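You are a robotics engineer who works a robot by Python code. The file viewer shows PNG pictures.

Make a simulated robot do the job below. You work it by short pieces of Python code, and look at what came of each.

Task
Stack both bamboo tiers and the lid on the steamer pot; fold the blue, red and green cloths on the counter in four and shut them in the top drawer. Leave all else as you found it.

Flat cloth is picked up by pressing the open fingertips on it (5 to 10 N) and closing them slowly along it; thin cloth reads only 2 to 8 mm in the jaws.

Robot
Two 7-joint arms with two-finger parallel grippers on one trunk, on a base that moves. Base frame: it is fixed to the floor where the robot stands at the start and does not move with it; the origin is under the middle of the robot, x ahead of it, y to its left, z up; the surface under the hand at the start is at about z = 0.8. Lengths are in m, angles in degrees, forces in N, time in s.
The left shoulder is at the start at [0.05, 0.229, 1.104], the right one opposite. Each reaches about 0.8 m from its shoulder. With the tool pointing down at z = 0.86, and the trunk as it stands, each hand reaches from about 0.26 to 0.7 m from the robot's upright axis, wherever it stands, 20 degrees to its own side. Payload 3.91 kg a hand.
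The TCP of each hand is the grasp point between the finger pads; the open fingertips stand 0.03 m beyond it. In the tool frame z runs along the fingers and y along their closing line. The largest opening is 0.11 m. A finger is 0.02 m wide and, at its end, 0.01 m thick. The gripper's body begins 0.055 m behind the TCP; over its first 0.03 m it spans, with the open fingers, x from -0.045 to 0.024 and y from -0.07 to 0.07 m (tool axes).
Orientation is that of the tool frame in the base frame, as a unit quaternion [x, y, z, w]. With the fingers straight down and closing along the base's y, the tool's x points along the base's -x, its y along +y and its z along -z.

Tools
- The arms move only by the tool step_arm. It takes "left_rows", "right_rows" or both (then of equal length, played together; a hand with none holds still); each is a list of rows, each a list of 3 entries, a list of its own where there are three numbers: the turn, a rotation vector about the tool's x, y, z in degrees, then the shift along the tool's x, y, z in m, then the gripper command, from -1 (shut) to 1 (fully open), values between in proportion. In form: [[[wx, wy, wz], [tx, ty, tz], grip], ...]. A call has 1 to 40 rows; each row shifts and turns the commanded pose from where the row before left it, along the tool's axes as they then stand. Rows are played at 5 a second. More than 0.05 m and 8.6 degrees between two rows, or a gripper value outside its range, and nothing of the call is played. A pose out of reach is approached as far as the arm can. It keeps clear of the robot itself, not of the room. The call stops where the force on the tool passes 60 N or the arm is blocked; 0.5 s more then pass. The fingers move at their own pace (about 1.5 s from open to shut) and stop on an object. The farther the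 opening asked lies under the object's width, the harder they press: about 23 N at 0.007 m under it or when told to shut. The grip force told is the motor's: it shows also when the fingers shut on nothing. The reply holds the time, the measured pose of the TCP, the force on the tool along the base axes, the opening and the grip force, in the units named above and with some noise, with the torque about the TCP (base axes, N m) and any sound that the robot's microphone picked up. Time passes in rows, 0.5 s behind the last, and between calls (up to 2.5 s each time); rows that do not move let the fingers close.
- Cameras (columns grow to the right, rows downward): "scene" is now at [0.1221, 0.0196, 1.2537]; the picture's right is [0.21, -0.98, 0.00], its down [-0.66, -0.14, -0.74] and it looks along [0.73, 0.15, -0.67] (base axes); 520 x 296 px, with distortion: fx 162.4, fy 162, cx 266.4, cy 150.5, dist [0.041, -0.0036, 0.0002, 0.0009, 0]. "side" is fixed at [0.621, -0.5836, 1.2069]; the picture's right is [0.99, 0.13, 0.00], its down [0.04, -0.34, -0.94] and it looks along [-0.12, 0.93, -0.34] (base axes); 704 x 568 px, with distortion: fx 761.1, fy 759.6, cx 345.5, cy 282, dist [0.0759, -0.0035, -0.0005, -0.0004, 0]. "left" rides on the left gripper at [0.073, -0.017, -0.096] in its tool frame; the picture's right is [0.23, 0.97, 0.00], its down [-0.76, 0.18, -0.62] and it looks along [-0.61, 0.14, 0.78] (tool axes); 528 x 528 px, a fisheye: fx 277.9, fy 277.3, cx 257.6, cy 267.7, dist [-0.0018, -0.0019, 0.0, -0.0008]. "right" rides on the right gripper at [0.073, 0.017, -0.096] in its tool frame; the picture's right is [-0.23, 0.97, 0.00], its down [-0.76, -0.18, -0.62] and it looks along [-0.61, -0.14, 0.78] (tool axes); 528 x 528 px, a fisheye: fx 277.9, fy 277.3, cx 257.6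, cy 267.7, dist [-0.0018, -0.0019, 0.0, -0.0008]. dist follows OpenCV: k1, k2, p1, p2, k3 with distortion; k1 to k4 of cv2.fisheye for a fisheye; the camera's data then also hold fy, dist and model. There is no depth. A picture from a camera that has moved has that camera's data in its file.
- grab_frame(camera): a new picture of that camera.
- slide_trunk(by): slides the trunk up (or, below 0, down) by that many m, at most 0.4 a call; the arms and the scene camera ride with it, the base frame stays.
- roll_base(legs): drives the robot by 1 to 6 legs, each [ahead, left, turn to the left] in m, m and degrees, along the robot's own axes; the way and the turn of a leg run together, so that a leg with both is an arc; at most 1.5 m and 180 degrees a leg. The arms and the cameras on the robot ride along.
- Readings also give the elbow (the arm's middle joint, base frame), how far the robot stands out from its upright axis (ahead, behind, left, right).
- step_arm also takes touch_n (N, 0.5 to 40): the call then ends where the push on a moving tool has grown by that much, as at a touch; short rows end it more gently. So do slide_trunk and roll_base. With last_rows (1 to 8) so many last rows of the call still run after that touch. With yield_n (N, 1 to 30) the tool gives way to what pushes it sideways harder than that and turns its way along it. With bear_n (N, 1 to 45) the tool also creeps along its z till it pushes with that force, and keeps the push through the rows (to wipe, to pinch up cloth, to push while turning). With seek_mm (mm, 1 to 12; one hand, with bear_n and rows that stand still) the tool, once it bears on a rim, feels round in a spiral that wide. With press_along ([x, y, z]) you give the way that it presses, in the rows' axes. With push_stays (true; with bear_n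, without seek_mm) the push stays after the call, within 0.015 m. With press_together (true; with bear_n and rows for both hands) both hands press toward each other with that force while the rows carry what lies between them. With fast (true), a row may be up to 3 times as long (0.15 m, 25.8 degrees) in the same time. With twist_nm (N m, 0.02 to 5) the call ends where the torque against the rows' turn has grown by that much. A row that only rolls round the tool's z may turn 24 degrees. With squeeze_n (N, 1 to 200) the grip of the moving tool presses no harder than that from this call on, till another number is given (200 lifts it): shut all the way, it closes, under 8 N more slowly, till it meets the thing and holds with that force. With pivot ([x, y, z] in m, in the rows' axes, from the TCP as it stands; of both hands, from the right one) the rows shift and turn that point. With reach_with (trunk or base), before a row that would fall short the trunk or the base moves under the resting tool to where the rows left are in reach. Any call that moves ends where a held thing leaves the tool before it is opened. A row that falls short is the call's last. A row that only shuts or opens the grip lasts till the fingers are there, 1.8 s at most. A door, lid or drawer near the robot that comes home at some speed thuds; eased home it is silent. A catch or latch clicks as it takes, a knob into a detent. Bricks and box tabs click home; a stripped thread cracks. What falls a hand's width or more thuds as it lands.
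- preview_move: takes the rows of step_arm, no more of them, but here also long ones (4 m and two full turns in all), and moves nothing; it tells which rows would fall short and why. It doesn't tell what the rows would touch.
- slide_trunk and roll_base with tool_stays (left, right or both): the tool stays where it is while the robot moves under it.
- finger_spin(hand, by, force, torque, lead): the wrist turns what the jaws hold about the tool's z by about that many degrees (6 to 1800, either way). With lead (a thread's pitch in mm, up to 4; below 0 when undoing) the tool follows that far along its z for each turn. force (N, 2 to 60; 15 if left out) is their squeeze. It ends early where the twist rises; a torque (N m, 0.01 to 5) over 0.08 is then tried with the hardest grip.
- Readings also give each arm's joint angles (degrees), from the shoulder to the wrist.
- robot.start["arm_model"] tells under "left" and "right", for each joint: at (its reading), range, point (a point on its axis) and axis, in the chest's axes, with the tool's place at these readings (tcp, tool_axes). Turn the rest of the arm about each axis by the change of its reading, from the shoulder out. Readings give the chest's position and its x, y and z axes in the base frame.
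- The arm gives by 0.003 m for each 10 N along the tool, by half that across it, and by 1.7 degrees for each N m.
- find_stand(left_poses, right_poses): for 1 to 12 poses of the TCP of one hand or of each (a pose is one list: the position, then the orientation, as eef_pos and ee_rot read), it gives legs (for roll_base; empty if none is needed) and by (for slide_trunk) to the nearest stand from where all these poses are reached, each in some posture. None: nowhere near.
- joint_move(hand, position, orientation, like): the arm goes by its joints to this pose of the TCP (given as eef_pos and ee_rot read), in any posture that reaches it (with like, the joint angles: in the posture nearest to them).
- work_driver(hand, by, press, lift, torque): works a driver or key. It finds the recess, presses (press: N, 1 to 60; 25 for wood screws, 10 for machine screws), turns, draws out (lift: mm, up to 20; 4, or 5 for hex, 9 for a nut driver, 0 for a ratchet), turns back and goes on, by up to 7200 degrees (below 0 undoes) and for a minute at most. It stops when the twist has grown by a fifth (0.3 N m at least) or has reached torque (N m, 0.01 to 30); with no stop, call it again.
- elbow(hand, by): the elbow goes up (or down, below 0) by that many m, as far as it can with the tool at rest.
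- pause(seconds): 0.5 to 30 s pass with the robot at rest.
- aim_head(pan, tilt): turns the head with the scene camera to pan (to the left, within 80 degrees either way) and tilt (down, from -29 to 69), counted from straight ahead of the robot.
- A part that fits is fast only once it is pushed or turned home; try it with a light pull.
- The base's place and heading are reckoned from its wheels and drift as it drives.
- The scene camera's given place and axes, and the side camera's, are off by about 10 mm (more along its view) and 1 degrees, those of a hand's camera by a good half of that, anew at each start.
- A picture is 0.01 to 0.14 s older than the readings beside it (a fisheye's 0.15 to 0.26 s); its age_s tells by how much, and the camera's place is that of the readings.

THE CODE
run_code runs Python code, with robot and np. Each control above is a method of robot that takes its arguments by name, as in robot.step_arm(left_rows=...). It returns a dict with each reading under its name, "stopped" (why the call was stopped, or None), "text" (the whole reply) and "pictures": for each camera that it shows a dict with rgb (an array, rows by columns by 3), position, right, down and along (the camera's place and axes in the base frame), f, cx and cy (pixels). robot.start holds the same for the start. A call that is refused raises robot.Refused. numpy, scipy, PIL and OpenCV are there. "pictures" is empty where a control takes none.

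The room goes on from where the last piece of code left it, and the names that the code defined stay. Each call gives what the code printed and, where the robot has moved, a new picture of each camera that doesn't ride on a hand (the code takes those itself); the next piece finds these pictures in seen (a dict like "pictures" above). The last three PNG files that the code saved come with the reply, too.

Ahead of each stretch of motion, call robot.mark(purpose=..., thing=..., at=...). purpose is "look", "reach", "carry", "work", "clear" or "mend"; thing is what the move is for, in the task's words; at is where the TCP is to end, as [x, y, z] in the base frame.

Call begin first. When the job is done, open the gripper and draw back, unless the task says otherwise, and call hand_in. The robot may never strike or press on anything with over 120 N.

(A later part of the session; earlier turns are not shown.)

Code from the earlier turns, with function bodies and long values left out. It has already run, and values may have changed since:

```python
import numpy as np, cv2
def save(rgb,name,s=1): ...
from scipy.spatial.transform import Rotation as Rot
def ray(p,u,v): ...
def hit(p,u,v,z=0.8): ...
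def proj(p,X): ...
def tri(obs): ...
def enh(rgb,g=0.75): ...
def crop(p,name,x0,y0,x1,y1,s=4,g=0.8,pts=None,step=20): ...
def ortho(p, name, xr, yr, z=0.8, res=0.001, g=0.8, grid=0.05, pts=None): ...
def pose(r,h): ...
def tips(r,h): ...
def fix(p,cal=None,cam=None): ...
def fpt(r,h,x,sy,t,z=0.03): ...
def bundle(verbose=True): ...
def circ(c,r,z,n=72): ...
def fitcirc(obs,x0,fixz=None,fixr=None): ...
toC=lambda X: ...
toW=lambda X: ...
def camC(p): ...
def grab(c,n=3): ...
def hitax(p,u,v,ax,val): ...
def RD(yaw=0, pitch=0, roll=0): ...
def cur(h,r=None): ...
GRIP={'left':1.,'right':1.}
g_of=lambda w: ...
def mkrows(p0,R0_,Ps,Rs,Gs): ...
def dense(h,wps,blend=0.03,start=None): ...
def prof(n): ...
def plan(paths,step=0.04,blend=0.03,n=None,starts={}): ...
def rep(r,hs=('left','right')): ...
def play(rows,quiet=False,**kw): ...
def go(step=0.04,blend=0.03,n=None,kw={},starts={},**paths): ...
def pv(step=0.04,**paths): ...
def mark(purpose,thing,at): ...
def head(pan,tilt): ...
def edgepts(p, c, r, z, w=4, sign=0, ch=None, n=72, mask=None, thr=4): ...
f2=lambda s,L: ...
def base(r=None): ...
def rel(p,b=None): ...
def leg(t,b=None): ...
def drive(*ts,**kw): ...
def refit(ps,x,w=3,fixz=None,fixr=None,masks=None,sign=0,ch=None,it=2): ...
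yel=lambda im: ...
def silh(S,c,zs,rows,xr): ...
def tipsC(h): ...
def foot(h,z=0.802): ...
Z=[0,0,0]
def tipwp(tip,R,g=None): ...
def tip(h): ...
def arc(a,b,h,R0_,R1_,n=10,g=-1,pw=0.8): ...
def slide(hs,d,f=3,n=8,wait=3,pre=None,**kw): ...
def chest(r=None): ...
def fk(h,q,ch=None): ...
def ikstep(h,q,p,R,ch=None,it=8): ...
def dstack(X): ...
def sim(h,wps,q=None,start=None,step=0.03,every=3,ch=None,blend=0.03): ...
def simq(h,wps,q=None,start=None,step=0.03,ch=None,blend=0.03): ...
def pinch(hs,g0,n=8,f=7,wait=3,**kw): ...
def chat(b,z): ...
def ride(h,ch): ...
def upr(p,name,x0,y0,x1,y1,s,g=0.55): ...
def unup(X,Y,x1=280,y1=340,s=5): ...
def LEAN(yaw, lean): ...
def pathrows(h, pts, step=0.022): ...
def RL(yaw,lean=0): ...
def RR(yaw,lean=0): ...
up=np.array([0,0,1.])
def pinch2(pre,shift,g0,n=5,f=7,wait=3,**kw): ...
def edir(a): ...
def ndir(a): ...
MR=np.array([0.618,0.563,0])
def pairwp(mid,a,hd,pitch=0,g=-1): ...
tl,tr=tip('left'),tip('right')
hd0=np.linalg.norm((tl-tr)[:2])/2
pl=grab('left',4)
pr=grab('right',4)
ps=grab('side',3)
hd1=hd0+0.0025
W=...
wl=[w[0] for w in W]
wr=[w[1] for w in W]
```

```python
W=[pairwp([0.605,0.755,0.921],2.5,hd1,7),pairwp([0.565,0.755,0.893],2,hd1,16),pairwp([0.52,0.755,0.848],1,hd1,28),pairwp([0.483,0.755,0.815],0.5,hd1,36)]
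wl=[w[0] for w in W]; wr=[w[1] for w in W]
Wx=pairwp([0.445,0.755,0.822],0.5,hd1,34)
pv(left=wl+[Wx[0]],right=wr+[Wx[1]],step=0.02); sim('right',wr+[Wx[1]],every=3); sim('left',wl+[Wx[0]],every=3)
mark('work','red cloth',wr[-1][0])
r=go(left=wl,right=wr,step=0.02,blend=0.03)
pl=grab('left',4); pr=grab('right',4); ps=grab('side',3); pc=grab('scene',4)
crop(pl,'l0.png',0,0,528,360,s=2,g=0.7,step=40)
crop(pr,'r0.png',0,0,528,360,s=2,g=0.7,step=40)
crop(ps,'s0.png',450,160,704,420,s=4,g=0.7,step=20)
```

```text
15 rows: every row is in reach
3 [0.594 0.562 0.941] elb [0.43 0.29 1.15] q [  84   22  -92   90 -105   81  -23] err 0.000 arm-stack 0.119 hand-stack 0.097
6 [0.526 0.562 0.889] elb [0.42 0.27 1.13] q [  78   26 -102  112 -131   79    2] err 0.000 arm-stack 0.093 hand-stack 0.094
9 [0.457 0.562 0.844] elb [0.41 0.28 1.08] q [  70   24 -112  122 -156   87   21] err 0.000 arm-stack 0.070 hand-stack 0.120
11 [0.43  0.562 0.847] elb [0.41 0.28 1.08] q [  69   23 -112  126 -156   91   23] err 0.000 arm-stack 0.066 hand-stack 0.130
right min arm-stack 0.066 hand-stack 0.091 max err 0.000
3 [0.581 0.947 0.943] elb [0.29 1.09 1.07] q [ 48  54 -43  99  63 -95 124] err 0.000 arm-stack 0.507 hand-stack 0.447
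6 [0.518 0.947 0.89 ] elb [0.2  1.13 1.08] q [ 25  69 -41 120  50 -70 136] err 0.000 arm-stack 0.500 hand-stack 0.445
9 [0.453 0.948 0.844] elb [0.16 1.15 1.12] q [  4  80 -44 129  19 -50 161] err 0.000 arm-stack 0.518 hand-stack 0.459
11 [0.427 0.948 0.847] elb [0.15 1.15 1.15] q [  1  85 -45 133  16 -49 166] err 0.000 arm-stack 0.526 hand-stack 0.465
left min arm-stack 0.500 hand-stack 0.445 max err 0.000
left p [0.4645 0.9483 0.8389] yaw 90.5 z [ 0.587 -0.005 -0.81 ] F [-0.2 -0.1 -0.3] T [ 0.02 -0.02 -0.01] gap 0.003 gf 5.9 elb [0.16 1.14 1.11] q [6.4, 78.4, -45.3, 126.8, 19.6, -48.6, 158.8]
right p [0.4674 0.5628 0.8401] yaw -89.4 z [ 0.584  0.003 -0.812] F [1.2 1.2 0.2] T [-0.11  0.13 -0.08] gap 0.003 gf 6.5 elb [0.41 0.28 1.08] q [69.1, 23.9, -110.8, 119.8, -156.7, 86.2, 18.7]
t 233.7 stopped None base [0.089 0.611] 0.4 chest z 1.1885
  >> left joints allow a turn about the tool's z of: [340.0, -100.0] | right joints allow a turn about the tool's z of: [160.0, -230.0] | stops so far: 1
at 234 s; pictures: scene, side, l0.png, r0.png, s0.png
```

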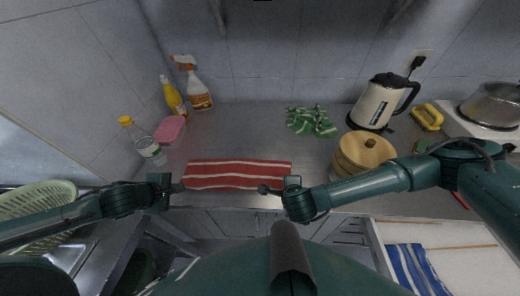

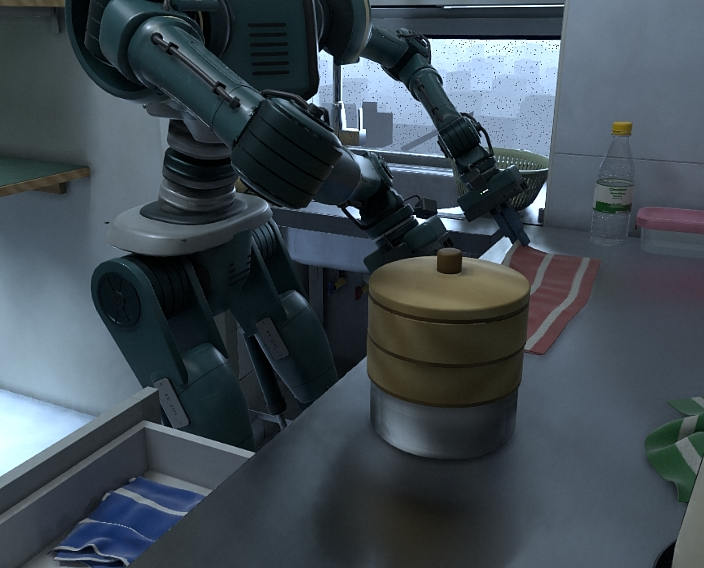

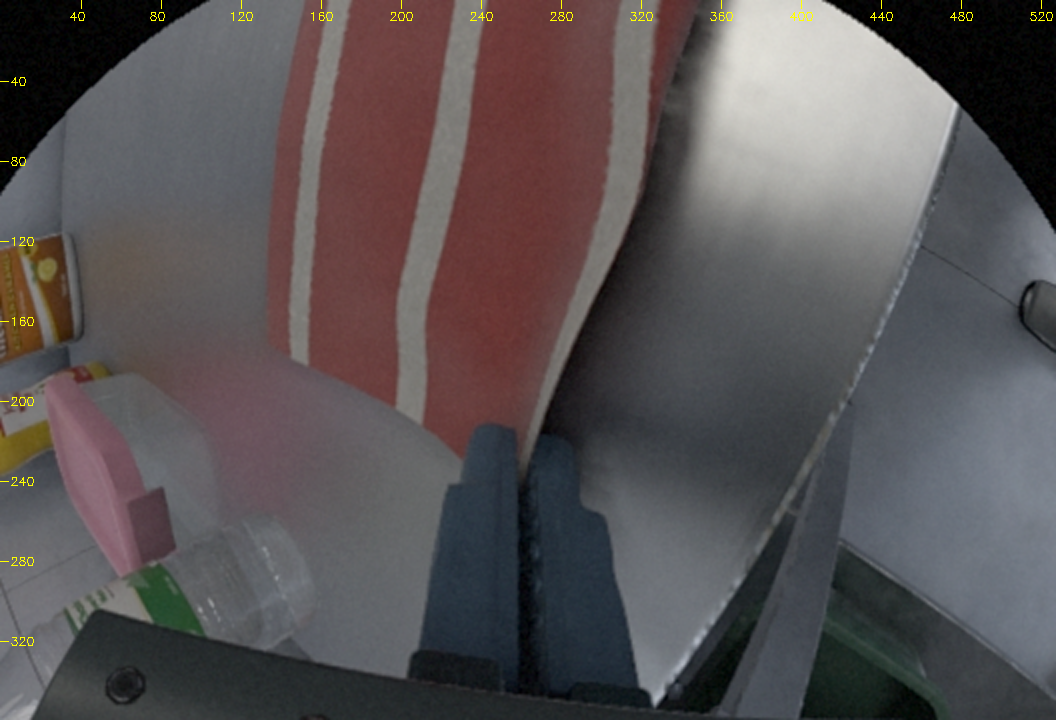

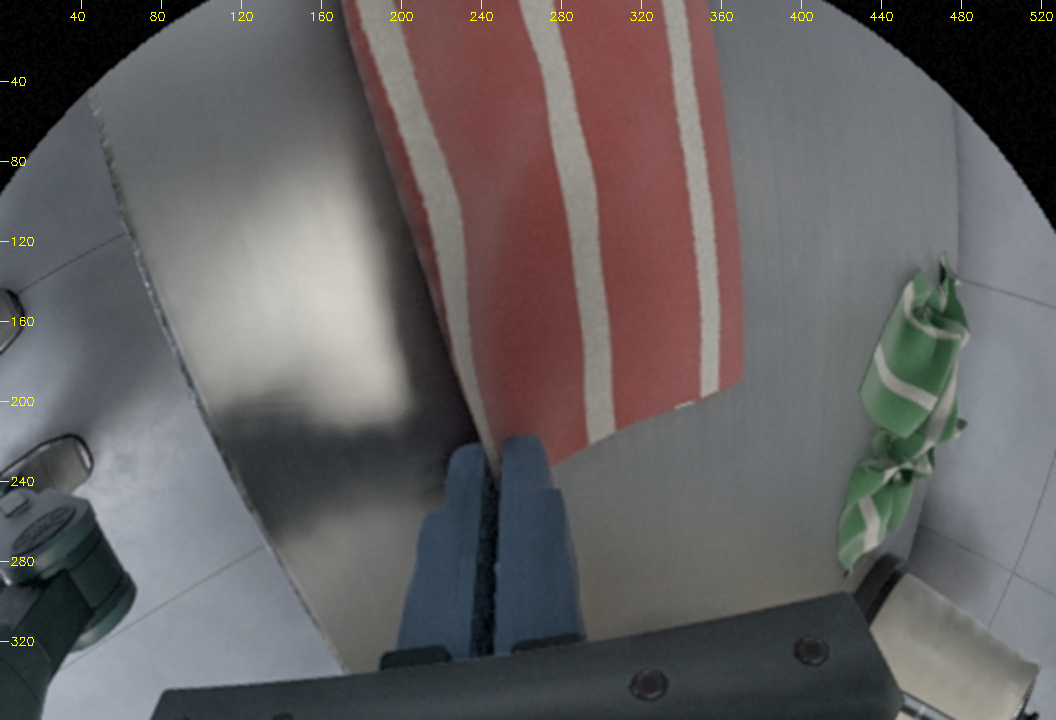

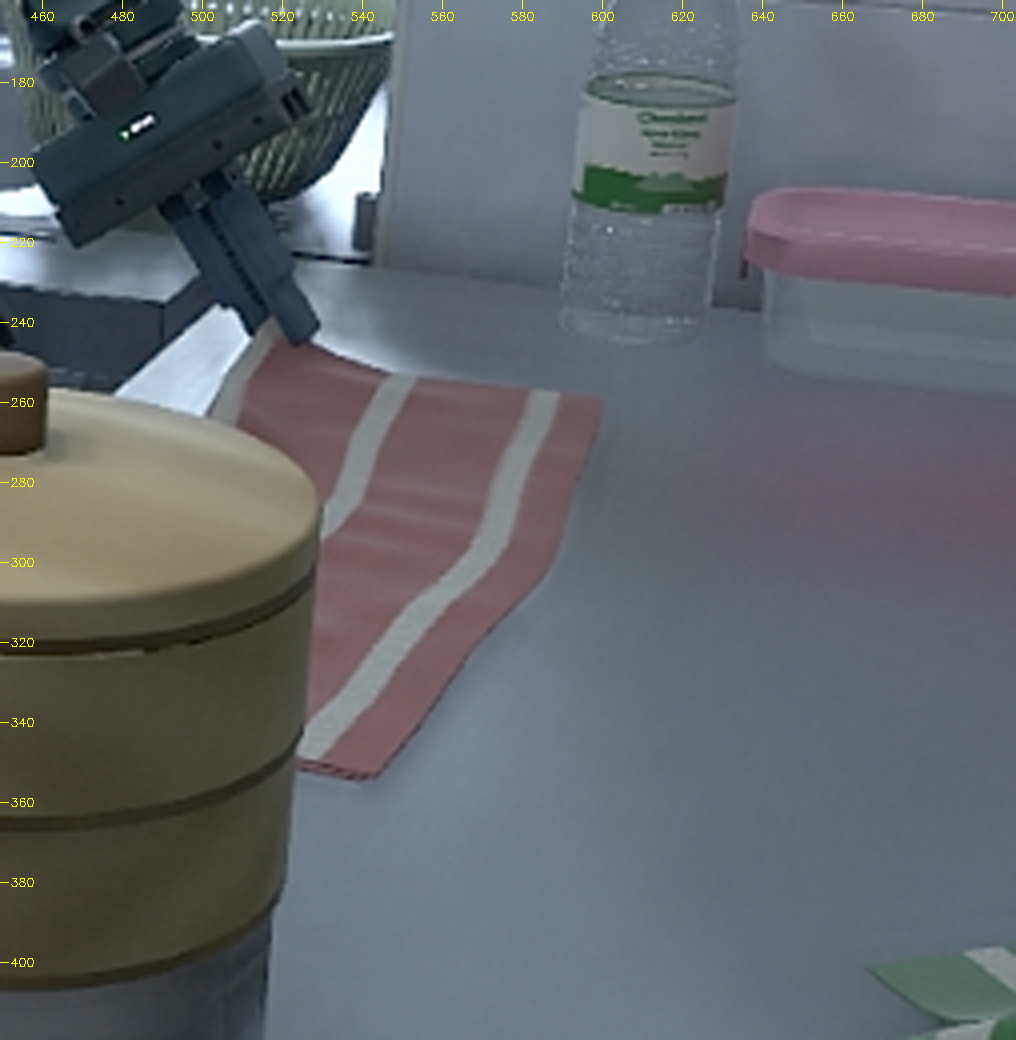

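```python
def release_rows(h,updir,w0,w1,n=2):
    R=cur(h)[1]; y=R[:,1]*np.sign(R[:,1]@updir); d=R.T@y*(w1-w0)/2/n
    return [[Z,d.tolist(),g_of(w0+(w1-w0)*(i+1)/n)] for i in range(n)], y*(w1-w0)/2
g8=g_of(0.08); g25=g_of(0.025)
rl,dl=release_rows('left',up,0.003,0.025); rr,dr=release_rows('right',up,0.003,0.025)
pL,RL0=cur('left'); pR,RR0=cur('right'); pL=pL+dl; pR=pR+dr
wl=[(pL+[-0.036,0,0.004],RL0,g25),(pL+[-0.02,0,0.06],RD(80,28),g25),([0.52,0.945,0.96],RD(45,15),g25)]
wr=[(pR+[-0.036,0,0.004],RR0,g25),(pR+[-0.02,0.02,0.06],RD(-100,26),g_of(0.04)),tipwp([0.52,0.71,0.87],RD(-165,4),g8),tipwp([0.538,0.755,0.835],RD(-180),g8)]
GRIP['left']=GRIP['right']=g25
rows=plan({'left':wl,'right':wr},0.04,0.015,starts={'left':(pL,RL0),'right':(pR,RR0)})
rows={'left':rl+[[Z,Z,g25]]+rows['left'],'right':rr+[[Z,Z,g25]]+rows['right']}
print(len(rows['left']),robot.preview_move(left_rows=rows['left'],right_rows=rows['right'])['text'])
sim('right',wr,every=4)
mark('clear','red cloth',wr[-1][0])
r=play(rows)
pl=grab('left',4); pr=grab('right',4); ps=grab('side',3); pc=grab('scene',4)
ortho(pr,'o0.png',(0.42,0.68),(0.50,1.0),z=0.803,res=0.0005,grid=0.02,pts=foot('right'))
ortho(pl,'o1.png',(0.42,0.68),(0.50,1.0),z=0.803,res=0.0005,grid=0.02,pts=foot('right'))
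crop(ps,'s0.png',450,160,704,420,s=4,g=0.7,step=20)
```

```text
20 every row is in reach
4 [0.452 0.577 0.89 ] elb [0.41 0.28 1.09] q [  71   23 -101  124 -142   93   22] err 0.000 arm-stack 0.075 hand-stack 0.127
8 [0.471 0.614 0.905] elb [0.42 0.32 1.08] q [  69   16  -91  113 -132   97   32] err 0.000 arm-stack 0.059 hand-stack 0.145
12 [0.49  0.652 0.903] elb [0.42 0.36 1.06] q [  66    8  -84  100 -127   99   44] err 0.000 arm-stack 0.047 hand-stack 0.172
16 [0.509 0.691 0.901] elb [0.42 0.4  1.06] q [  64    0  -78   85 -125   99   55] err 0.000 arm-stack 0.050 hand-stack 0.207
20 [0.531 0.74  0.877] elb [0.41 0.47 1.05] q [  62  -11  -75   64 -125   94   65] err 0.000 arm-stack 0.080 hand-stack 0.262
22 [0.538 0.755 0.865] elb [0.4  0.49 1.06] q [  62  -15  -74   55 -125   92   66] err 0.000 arm-stack 0.098 hand-stack 0.275
right min arm-stack 0.046 hand-stack 0.121 max err 0.000
left p [0.5192 0.9443 0.9604] yaw 44.1 z [ 0.258  0.006 -0.966] F [-0.3  0.4 -0.1] T [-0.05 -0.04 -0.03] gap 0.0255 gf 0.1 elb [0.23 1.12 1.09] q [38.5, 66.3, -38.0, 117.8, 65.0, -89.8, 85.2]
right p [0.5377 0.7543 0.8654] yaw -180.0 z [-0.001  0.004 -1.   ] F [0.6 0.1 0.2] T [-0.03  0.1   0.02] gap 0.0803 gf 0.2 elb [0.4  0.49 1.05] q [62.0, -15.0, -74.2, 55.6, -125.1, 91.9, 66.2]
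t 238.2 stopped None base [0.089 0.611] 0.4 chest z 1.1884
  >> left joints allow a turn about the tool's z of: [260.0, -100.0] | right joints allow a turn about the tool's z of: [110.0, -240.0] | stops so far: 1
at 238 s; pictures: scene, side, o0.png, o1.png, s0.png
```

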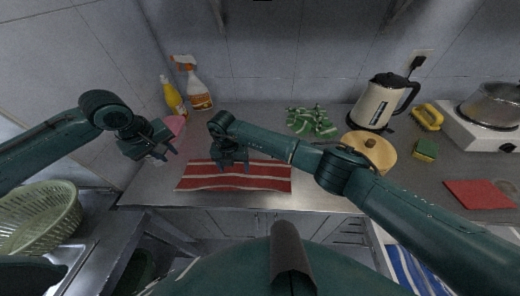

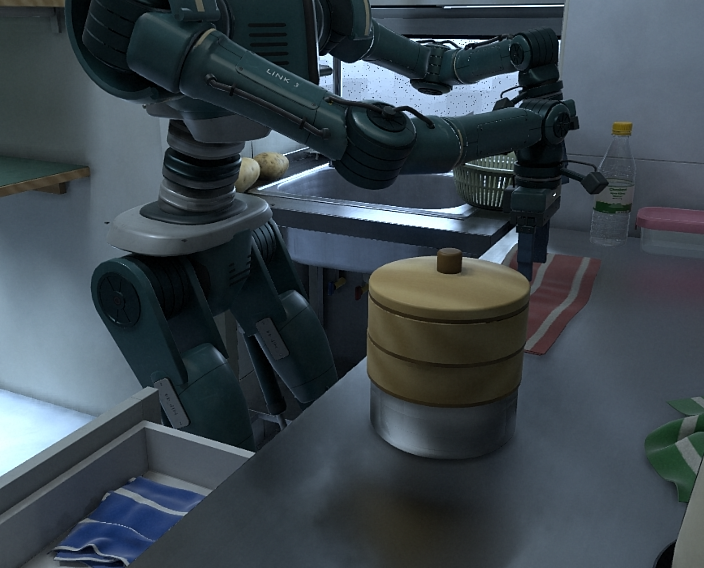

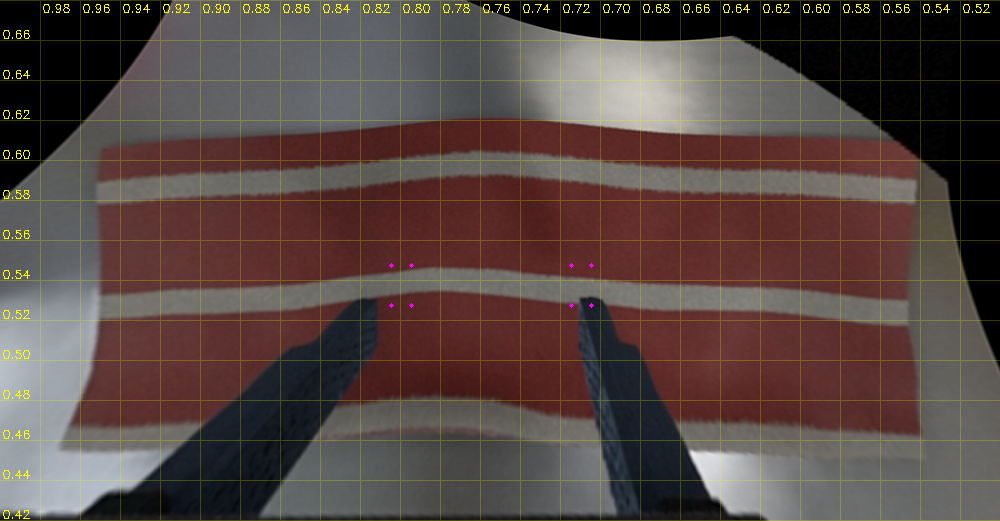

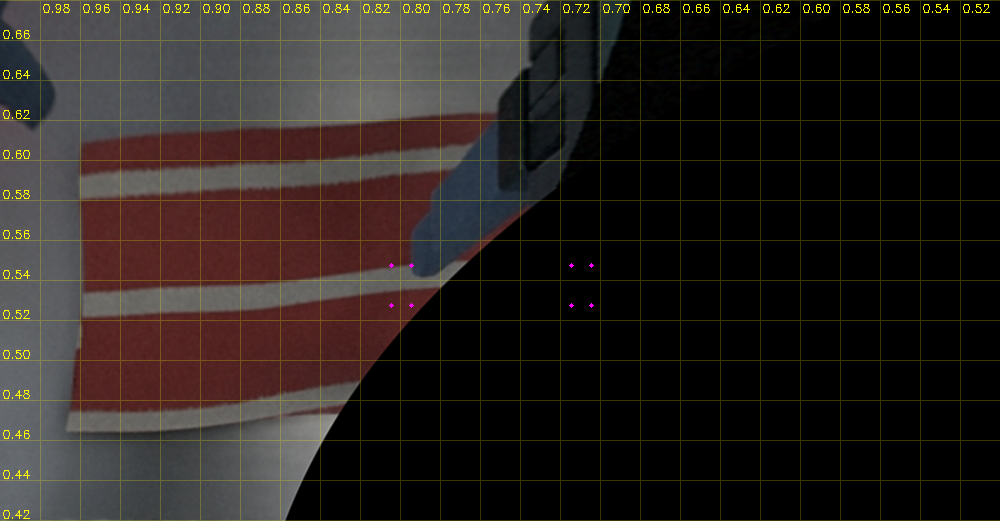

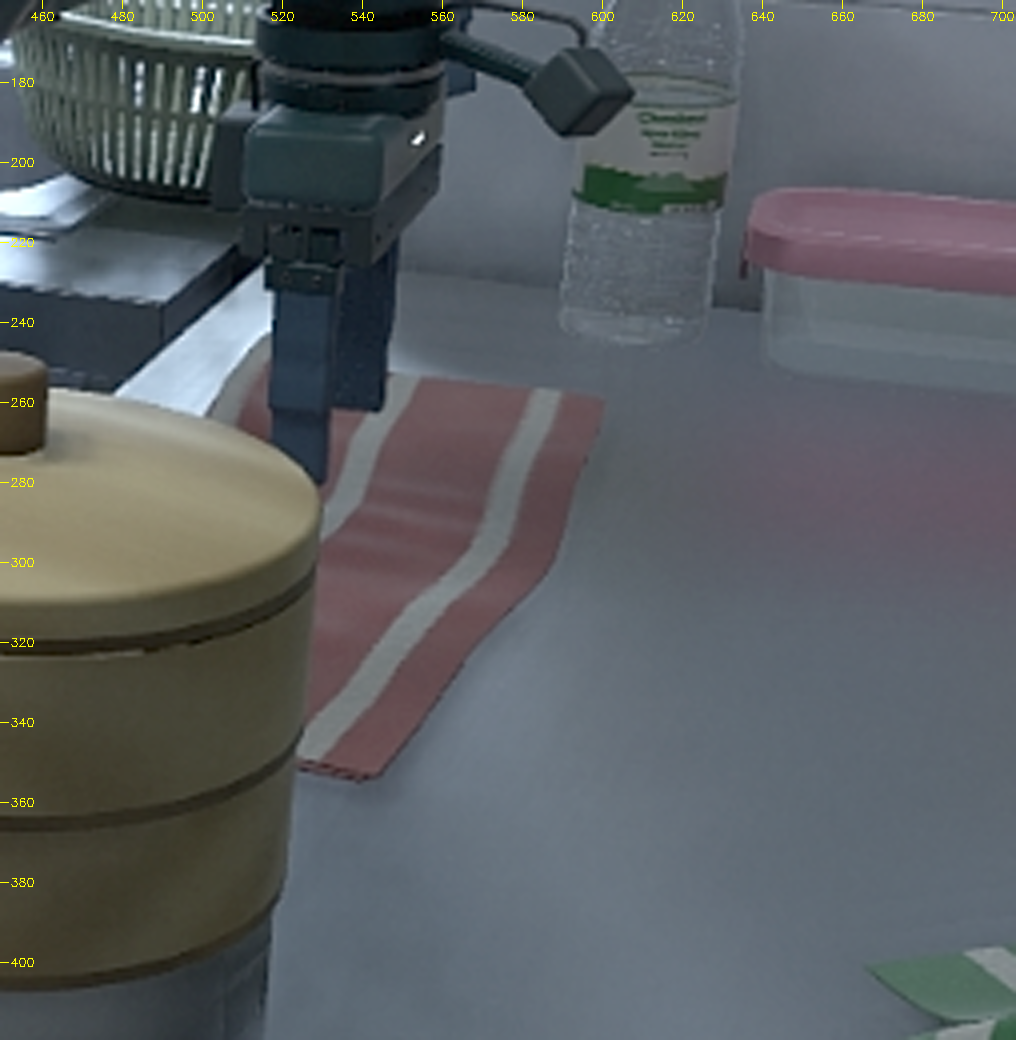

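```python
mark('reach','red cloth',[0.544,0.748,0.834])
r=pinch2({'right':np.array([0.0065,-0.006,-0.024])},{},0.08,n=6,wait=3)
pl=grab('left',4); pr=grab('right',4); ps=grab('side',3)
ortho(pr,'o0.png',(0.42,0.68),(0.50,1.0),z=0.803,res=0.0005,grid=0.02,pts=foot('right'))
crop(pr,'r0.png',0,0,528,360,s=2,g=0.7,step=40)
```

```text
right p [0.5444 0.7496 0.8325] yaw -179.9 z [ 0.006  0.001 -1.   ] F [-0.  -0.9  6.9] T [-0.1   0.11  0.01] gap 0.0063 gf 7.3 elb [0.4  0.49 1.05] q [60.2, -15.7, -76.1, 50.5, -126.1, 87.3, 63.4]
t 247.3 stopped None base [0.089 0.611] 0.4 chest z 1.1885
  >> right joints allow a turn about the tool's z of: [110.0, -240.0] | stops so far: 1
at 247 s; pictures: scene, side, o0.png, r0.png
```

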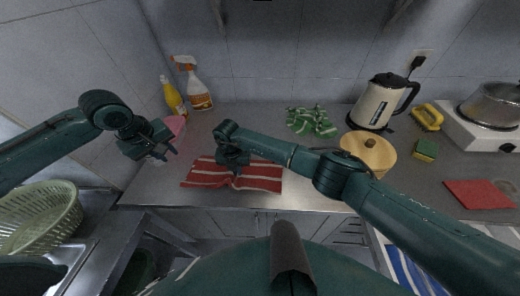

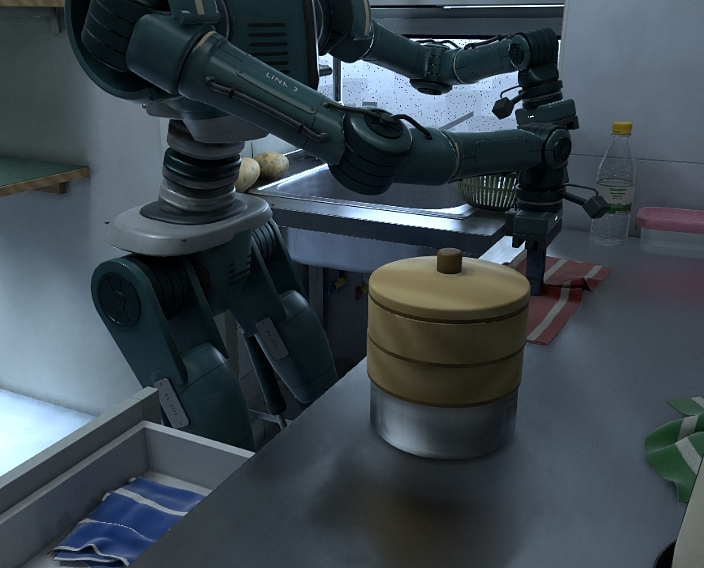

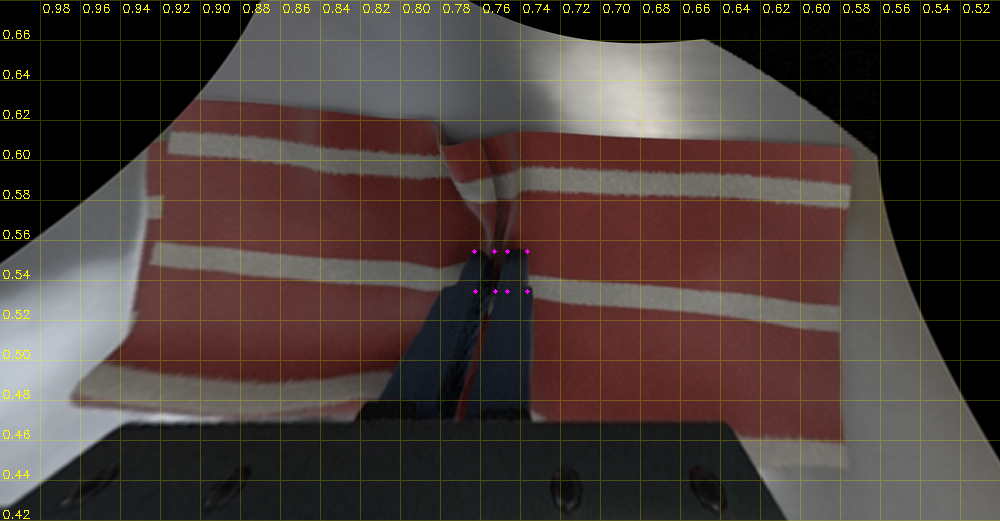

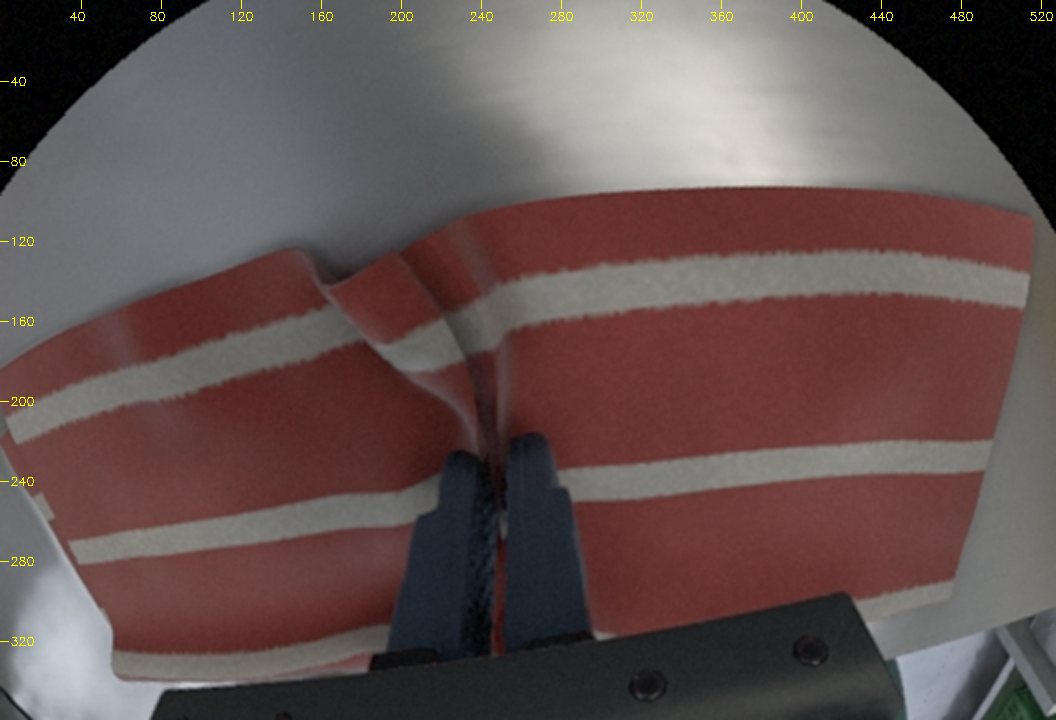

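```python
wr=[tipwp([0.544,0.7495,0.90],RD(-180),-1),tipwp([0.535,0.745,1.0],RD(-180),-1)]
pv(right=wr,step=0.025); sim('right',wr,every=3)
mark('work','red cloth',wr[-1][0])
r=go(right=wr,step=0.025)
pl=grab('left',4); pr=grab('right',4); ps=grab('side',3); pc=grab('scene',4)
crop(pr,'r0.png',100,60,420,340,s=3,g=0.7,step=40)
crop(ps,'s0.png',430,100,680,340,s=4,g=0.7,step=20)
crop(pc,'c0.png',170,70,330,220,s=6,g=0.7,step=20)
```

```text
10 rows: every row is in reach
3 [0.544 0.75  0.889] elb [0.41 0.48 1.07] q [  64  -14  -73   57 -124   94   66] err 0.000 arm-stack 0.097 hand-stack 0.270
6 [0.54  0.748 0.974] elb [0.42 0.48 1.1 ] q [  71  -14  -68   63 -119  104   70] err 0.000 arm-stack 0.112 hand-stack 0.276
9 [0.535 0.745 1.03 ] elb [0.43 0.48 1.13] q [  76  -14  -64   65 -116  110   72] err 0.000 arm-stack 0.131 hand-stack 0.292
right min arm-stack 0.096 hand-stack 0.270 max err 0.000
right p [0.536  0.7435 1.0265] yaw 179.8 z [-0.004  0.001 -1.   ] F [ 0.3  0.  -0.4] T [-0.03  0.06  0.02] gap 0.0044 gf 22.6 elb [0.44 0.46 1.16] q [84.5, -10.8, -76.3, 65.3, -101.0, 100.9, 74.7]
t 249.8 stopped None base [0.089 0.611] 0.4 chest z 1.1877
  >> right joints allow a turn about the tool's z of: [100.0, -240.0] | stops so far: 1
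at 250 s; pictures: scene, side, r0.png, s0.png, c0.png
```

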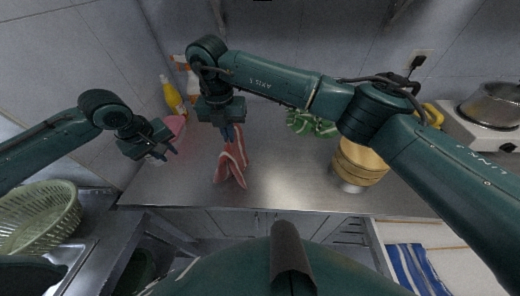

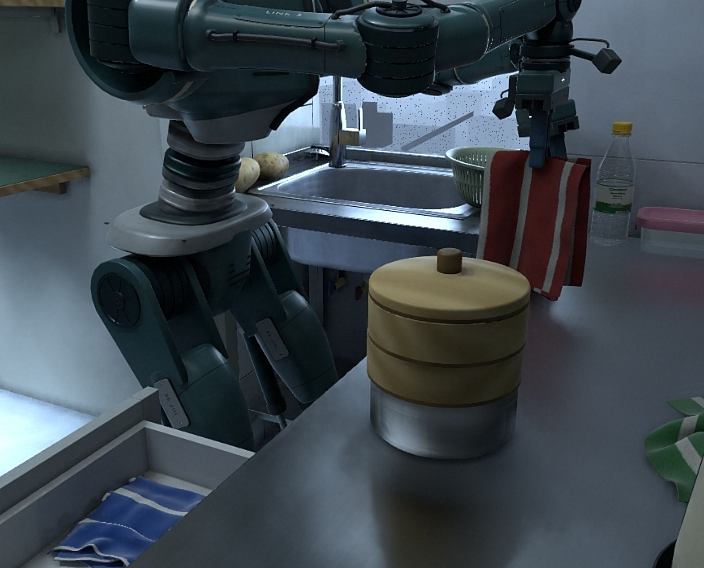

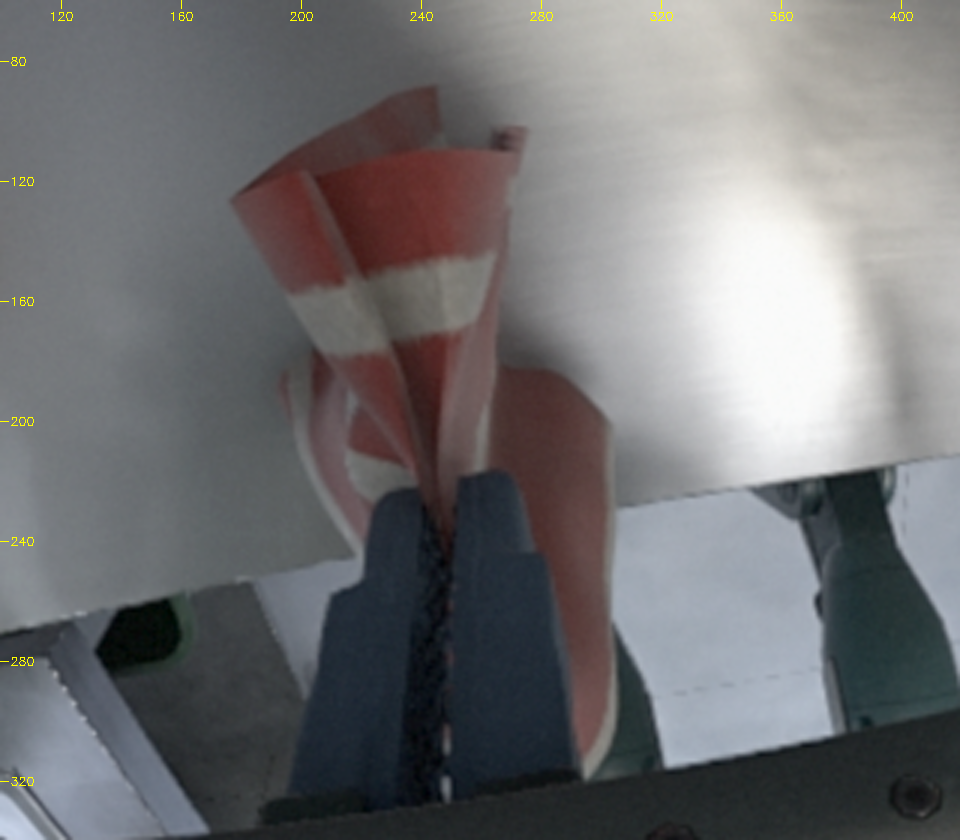

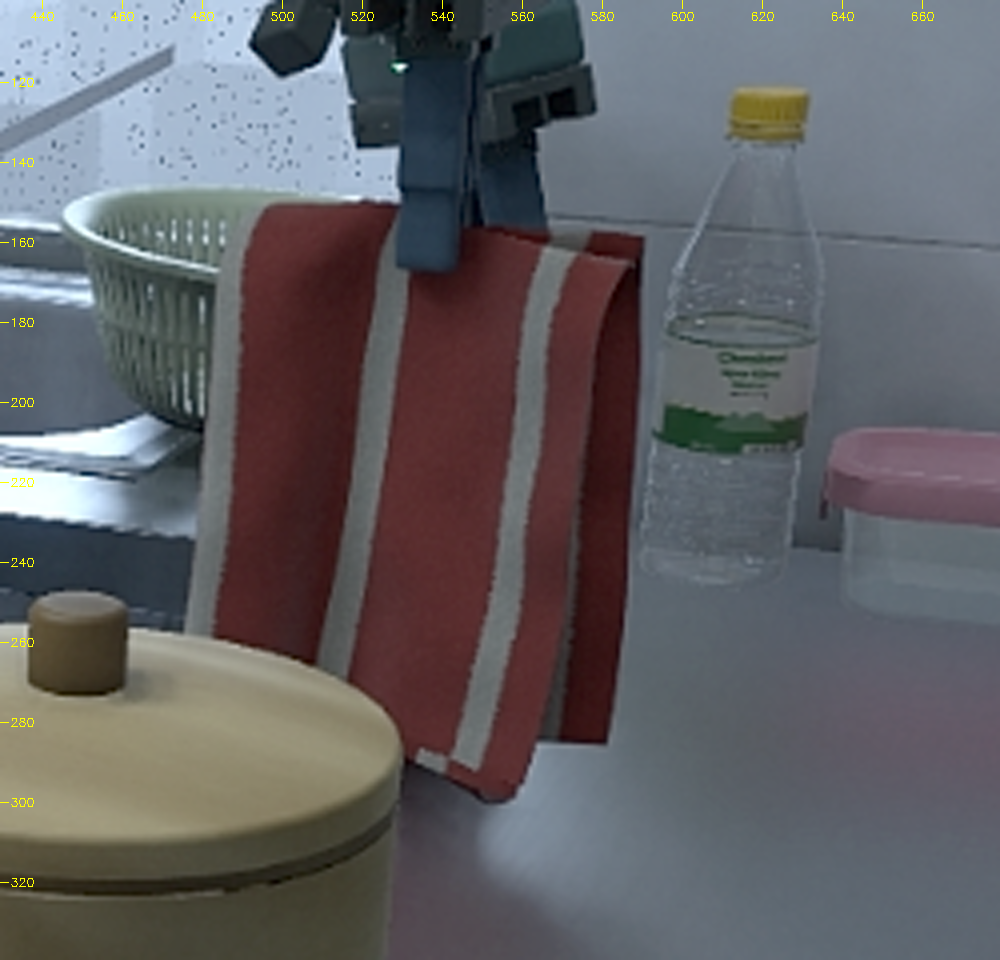

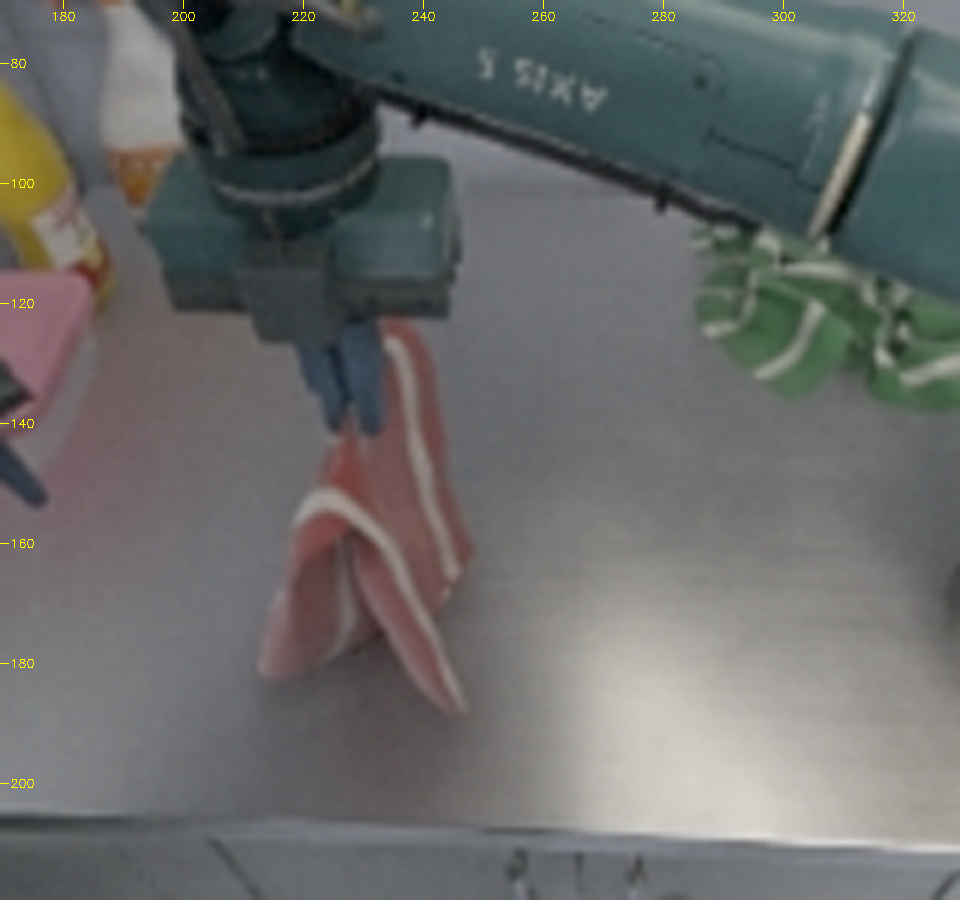

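```python
wr=[tipwp([0.385,0.56,1.005],RD(-180),-1),tipwp([0.345,0.33,1.0],RD(-180),-1),tipwp([0.31,0.0,0.975],RD(-180,0,-12),-1),tipwp([0.295,-0.235,0.945],RD(-180,0,-28),-1),tipwp([0.295,-0.24,0.895],RD(-180,0,-30),-1)]
wlay=[tipwp([0.288,-0.125,0.84],RD(-180,0,-33),-1),tipwp([0.284,-0.045,0.76],RD(-180,0,-37),-1),tipwp([0.284,0.01,0.712],RD(-180,0,-40),-1),tipwp([0.284,0.052,0.694],RD(-180,0,-40),-1)]
pv(right=wr+wlay,step=0.05); q,st=sim('right',wr,every=3,step=0.04); sim('right',wlay,q=q,start=st,every=3);
print(wr[-1][1][:,2])
```

```text
31 rows: right hand would fall short: row 9, 10, 11 (row 9: joint 4 at its end (1 is at the shoulder); short by 0.013 m and 0.0 degrees; another posture of the arm reaches the last pose; with reach_with the robot looks for a place from which the rows are in reach)
3 [0.485 0.682 1.029] elb [0.45 0.39 1.15] q [ 81   3 -75  91 -99 105  86] err 0.000 arm-stack 0.119 hand-stack 0.239
6 [0.409 0.589 1.034] elb [0.43 0.3  1.13] q [ 78  19 -71 120 -93 108  99] err 0.000 arm-stack 0.104 hand-stack 0.192
9 [0.371 0.479 1.033] elb [0.38 0.19 1.13] q [ 74  42 -65 139 -87 109  95] err 0.000 arm-stack 0.151 hand-stack 0.160
12 [0.35  0.361 1.031] elb [0.24 0.09 1.16] q [ 68  73 -58 142 -83 102  68] err 0.013 arm-stack 0.226 hand-stack 0.132
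15 [0.336 0.243 1.023] elb [0.09 0.08 1.23] q [ 61 105 -58 142 -85  89  39] err 0.000 arm-stack 0.239 hand-stack 0.161
18 [0.323 0.124 1.014] elb [0.03 0.1  1.26] q [ 60 118 -67 129 -89  80  14] err 0.000 arm-stack 0.268 hand-stack 0.193
21 [0.31  0.005 1.004] elb [0.02 0.11 1.26] q [ 60 119 -73 110 -92  74  -5] err 0.000 arm-stack 0.320 hand-stack 0.264
24 [ 0.302 -0.113  0.987] elb [0.05 0.09 1.25] q [ 58 114 -78  89 -97  66 -18] err 0.000 arm-stack 0.373 hand-stack 0.348
27 [ 0.295 -0.219  0.958] elb [0.1  0.08 1.22] q [ 58 103 -84  63 -97  54 -31] err 0.000 arm-stack 0.416 hand-stack 0.425
29 [ 0.295 -0.225  0.921] elb [0.11 0.08 1.21] q [ 56 100 -90  60 -96  47 -28] err 0.000 arm-stack 0.403 hand-stack 0.426
right min arm-stack 0.104 hand-stack 0.132 max err 0.013
3 [ 0.292 -0.174  0.897] elb [0.09 0.08 1.22] q [  53  104  -92   77 -108   44   -9] err 0.000 arm-stack 0.363 hand-stack 0.382
6 [ 0.288 -0.101  0.857] elb [0.09 0.08 1.23] q [  50  105  -97   94 -128   45   19] err 0.000 arm-stack 0.294 hand-stack 0.314
9 [ 0.285 -0.041  0.798] elb [0.12 0.08 1.2 ] q [  49   98 -105  101 -146   50   43] err 0.000 arm-stack 0.241 hand-stack 0.260
12 [0.284 0.022 0.743] elb [0.16 0.08 1.16] q [  45   86 -110  103 -157   60   63] err 0.000 arm-stack 0.196 hand-stack 0.205
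15 [0.284 0.071 0.717] elb [0.19 0.09 1.13] q [  43   79 -112  105 -159   67   70] err 0.000 arm-stack 0.170 hand-stack 0.168
right min arm-stack 0.170 hand-stack 0.168 max err 0.000
[ 0.        -0.5       -0.8660254]
at 251 s; pictures: scene, side
```

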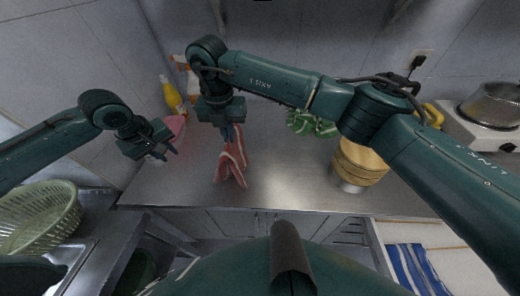

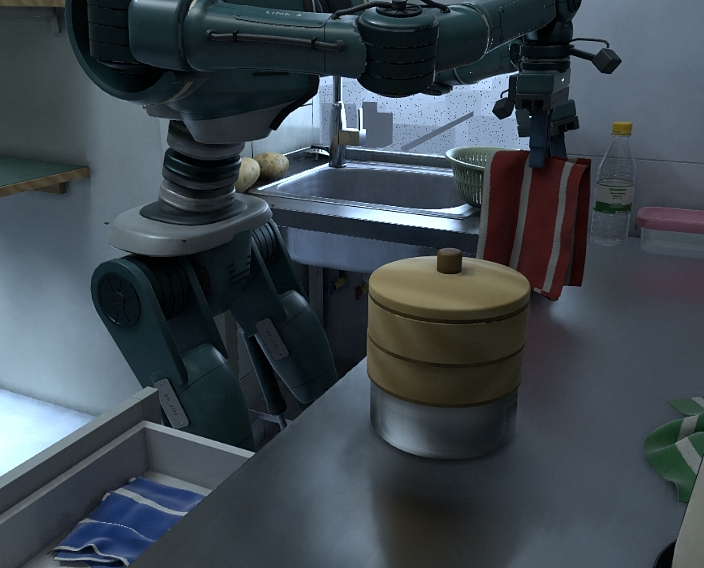

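```python
wr=[tipwp([0.40,0.55,1.003],RD(-180),-1),tipwp([0.383,0.33,0.995],RD(-180),-1),tipwp([0.33,0.05,0.975],RD(-180,0,-10),-1),tipwp([0.297,-0.23,0.945],RD(-180,0,-28),-1),tipwp([0.295,-0.24,0.893],RD(-180,0,-30),-1)]
rp=pv(right=wr+wlay,step=0.05); q,st=sim('right',wr,every=0,step=0.04)
if 'every row is in reach' in rp['text']:
    mark('carry','red cloth',wr[-1][0])
    r=go(right=wr,step=0.042,blend=0.05)
    pr=grab('right',4); pc=grab('scene',4)
    crop(pr,'r0.png',0,0,528,400,s=2,g=0.7,step=40)
    crop(pc,'c0.png',360,170,520,296,s=6,g=0.7,step=20)
```

```text
31 rows: every row is in reach
right min arm-stack 0.106 hand-stack 0.098 max err 0.000
right p [ 0.2963 -0.2252  0.9175] yaw -179.7 z [-0.001 -0.499 -0.867] F [ 0.1  0.6 -0.3] T [-0.01 -0.01  0.03] gap 0.0044 gf 22.9 elb [0.11 0.08 1.2 ] q [67.0, 99.0, -97.9, 59.1, -98.8, 47.9, -28.4]
t 257.5 stopped None base [0.089 0.611] 0.4 chest z 1.1888
  >> right joints allow a turn about the tool's z of: [200.0, -140.0] | stops so far: 1
at 258 s; pictures: scene, side, r0.png, c0.png
```

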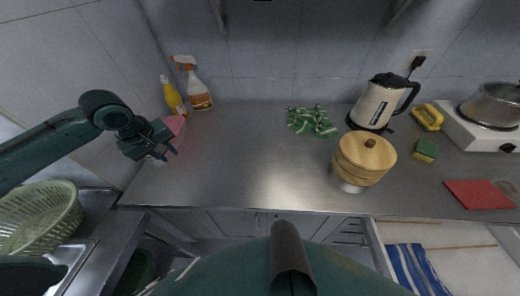

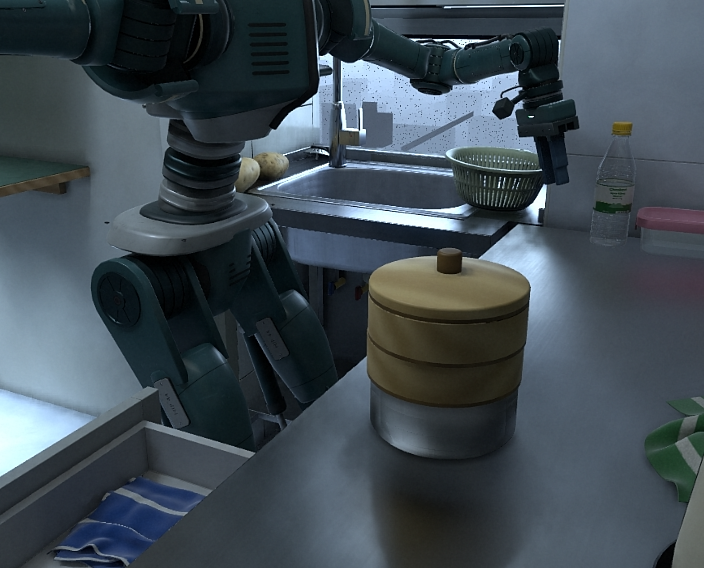

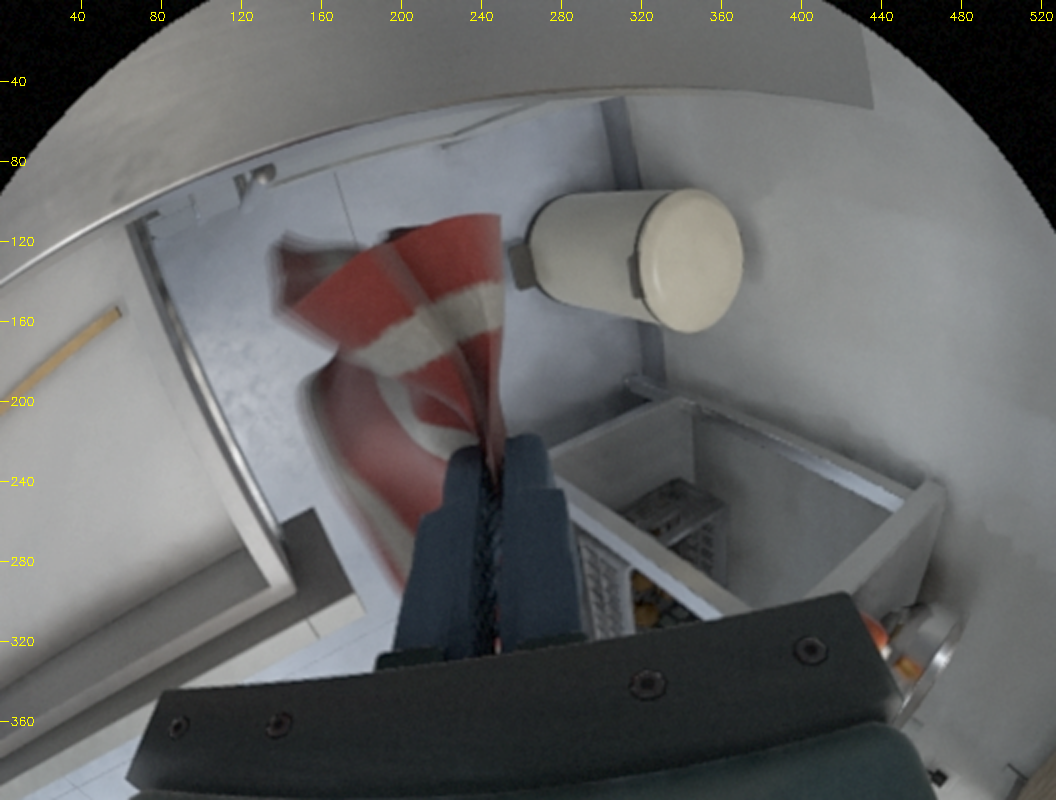

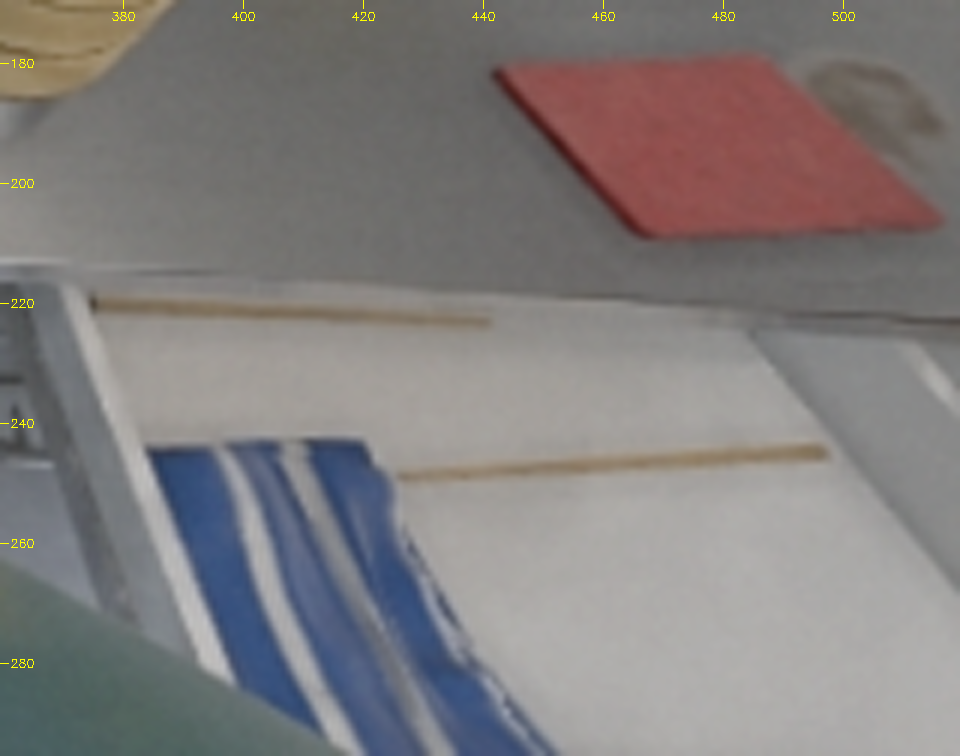

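```python
pr=grab('right',3)
crop(pr,'r0.png',60,80,340,340,s=3.5,g=0.7,step=20,pts=np.array([[u,-0.165,0.734] for u in np.arange(0.2,0.41,0.02)]+[[0.296-0.078,-0.24+0.045,z] for z in np.arange(0.72,0.9,0.02)]))
print(robot.grab_frame(camera='right')['clock'] if 'clock' in robot.grab_frame(camera='right') else '')
```

```text
at 261 s; pictures: r0.png
```

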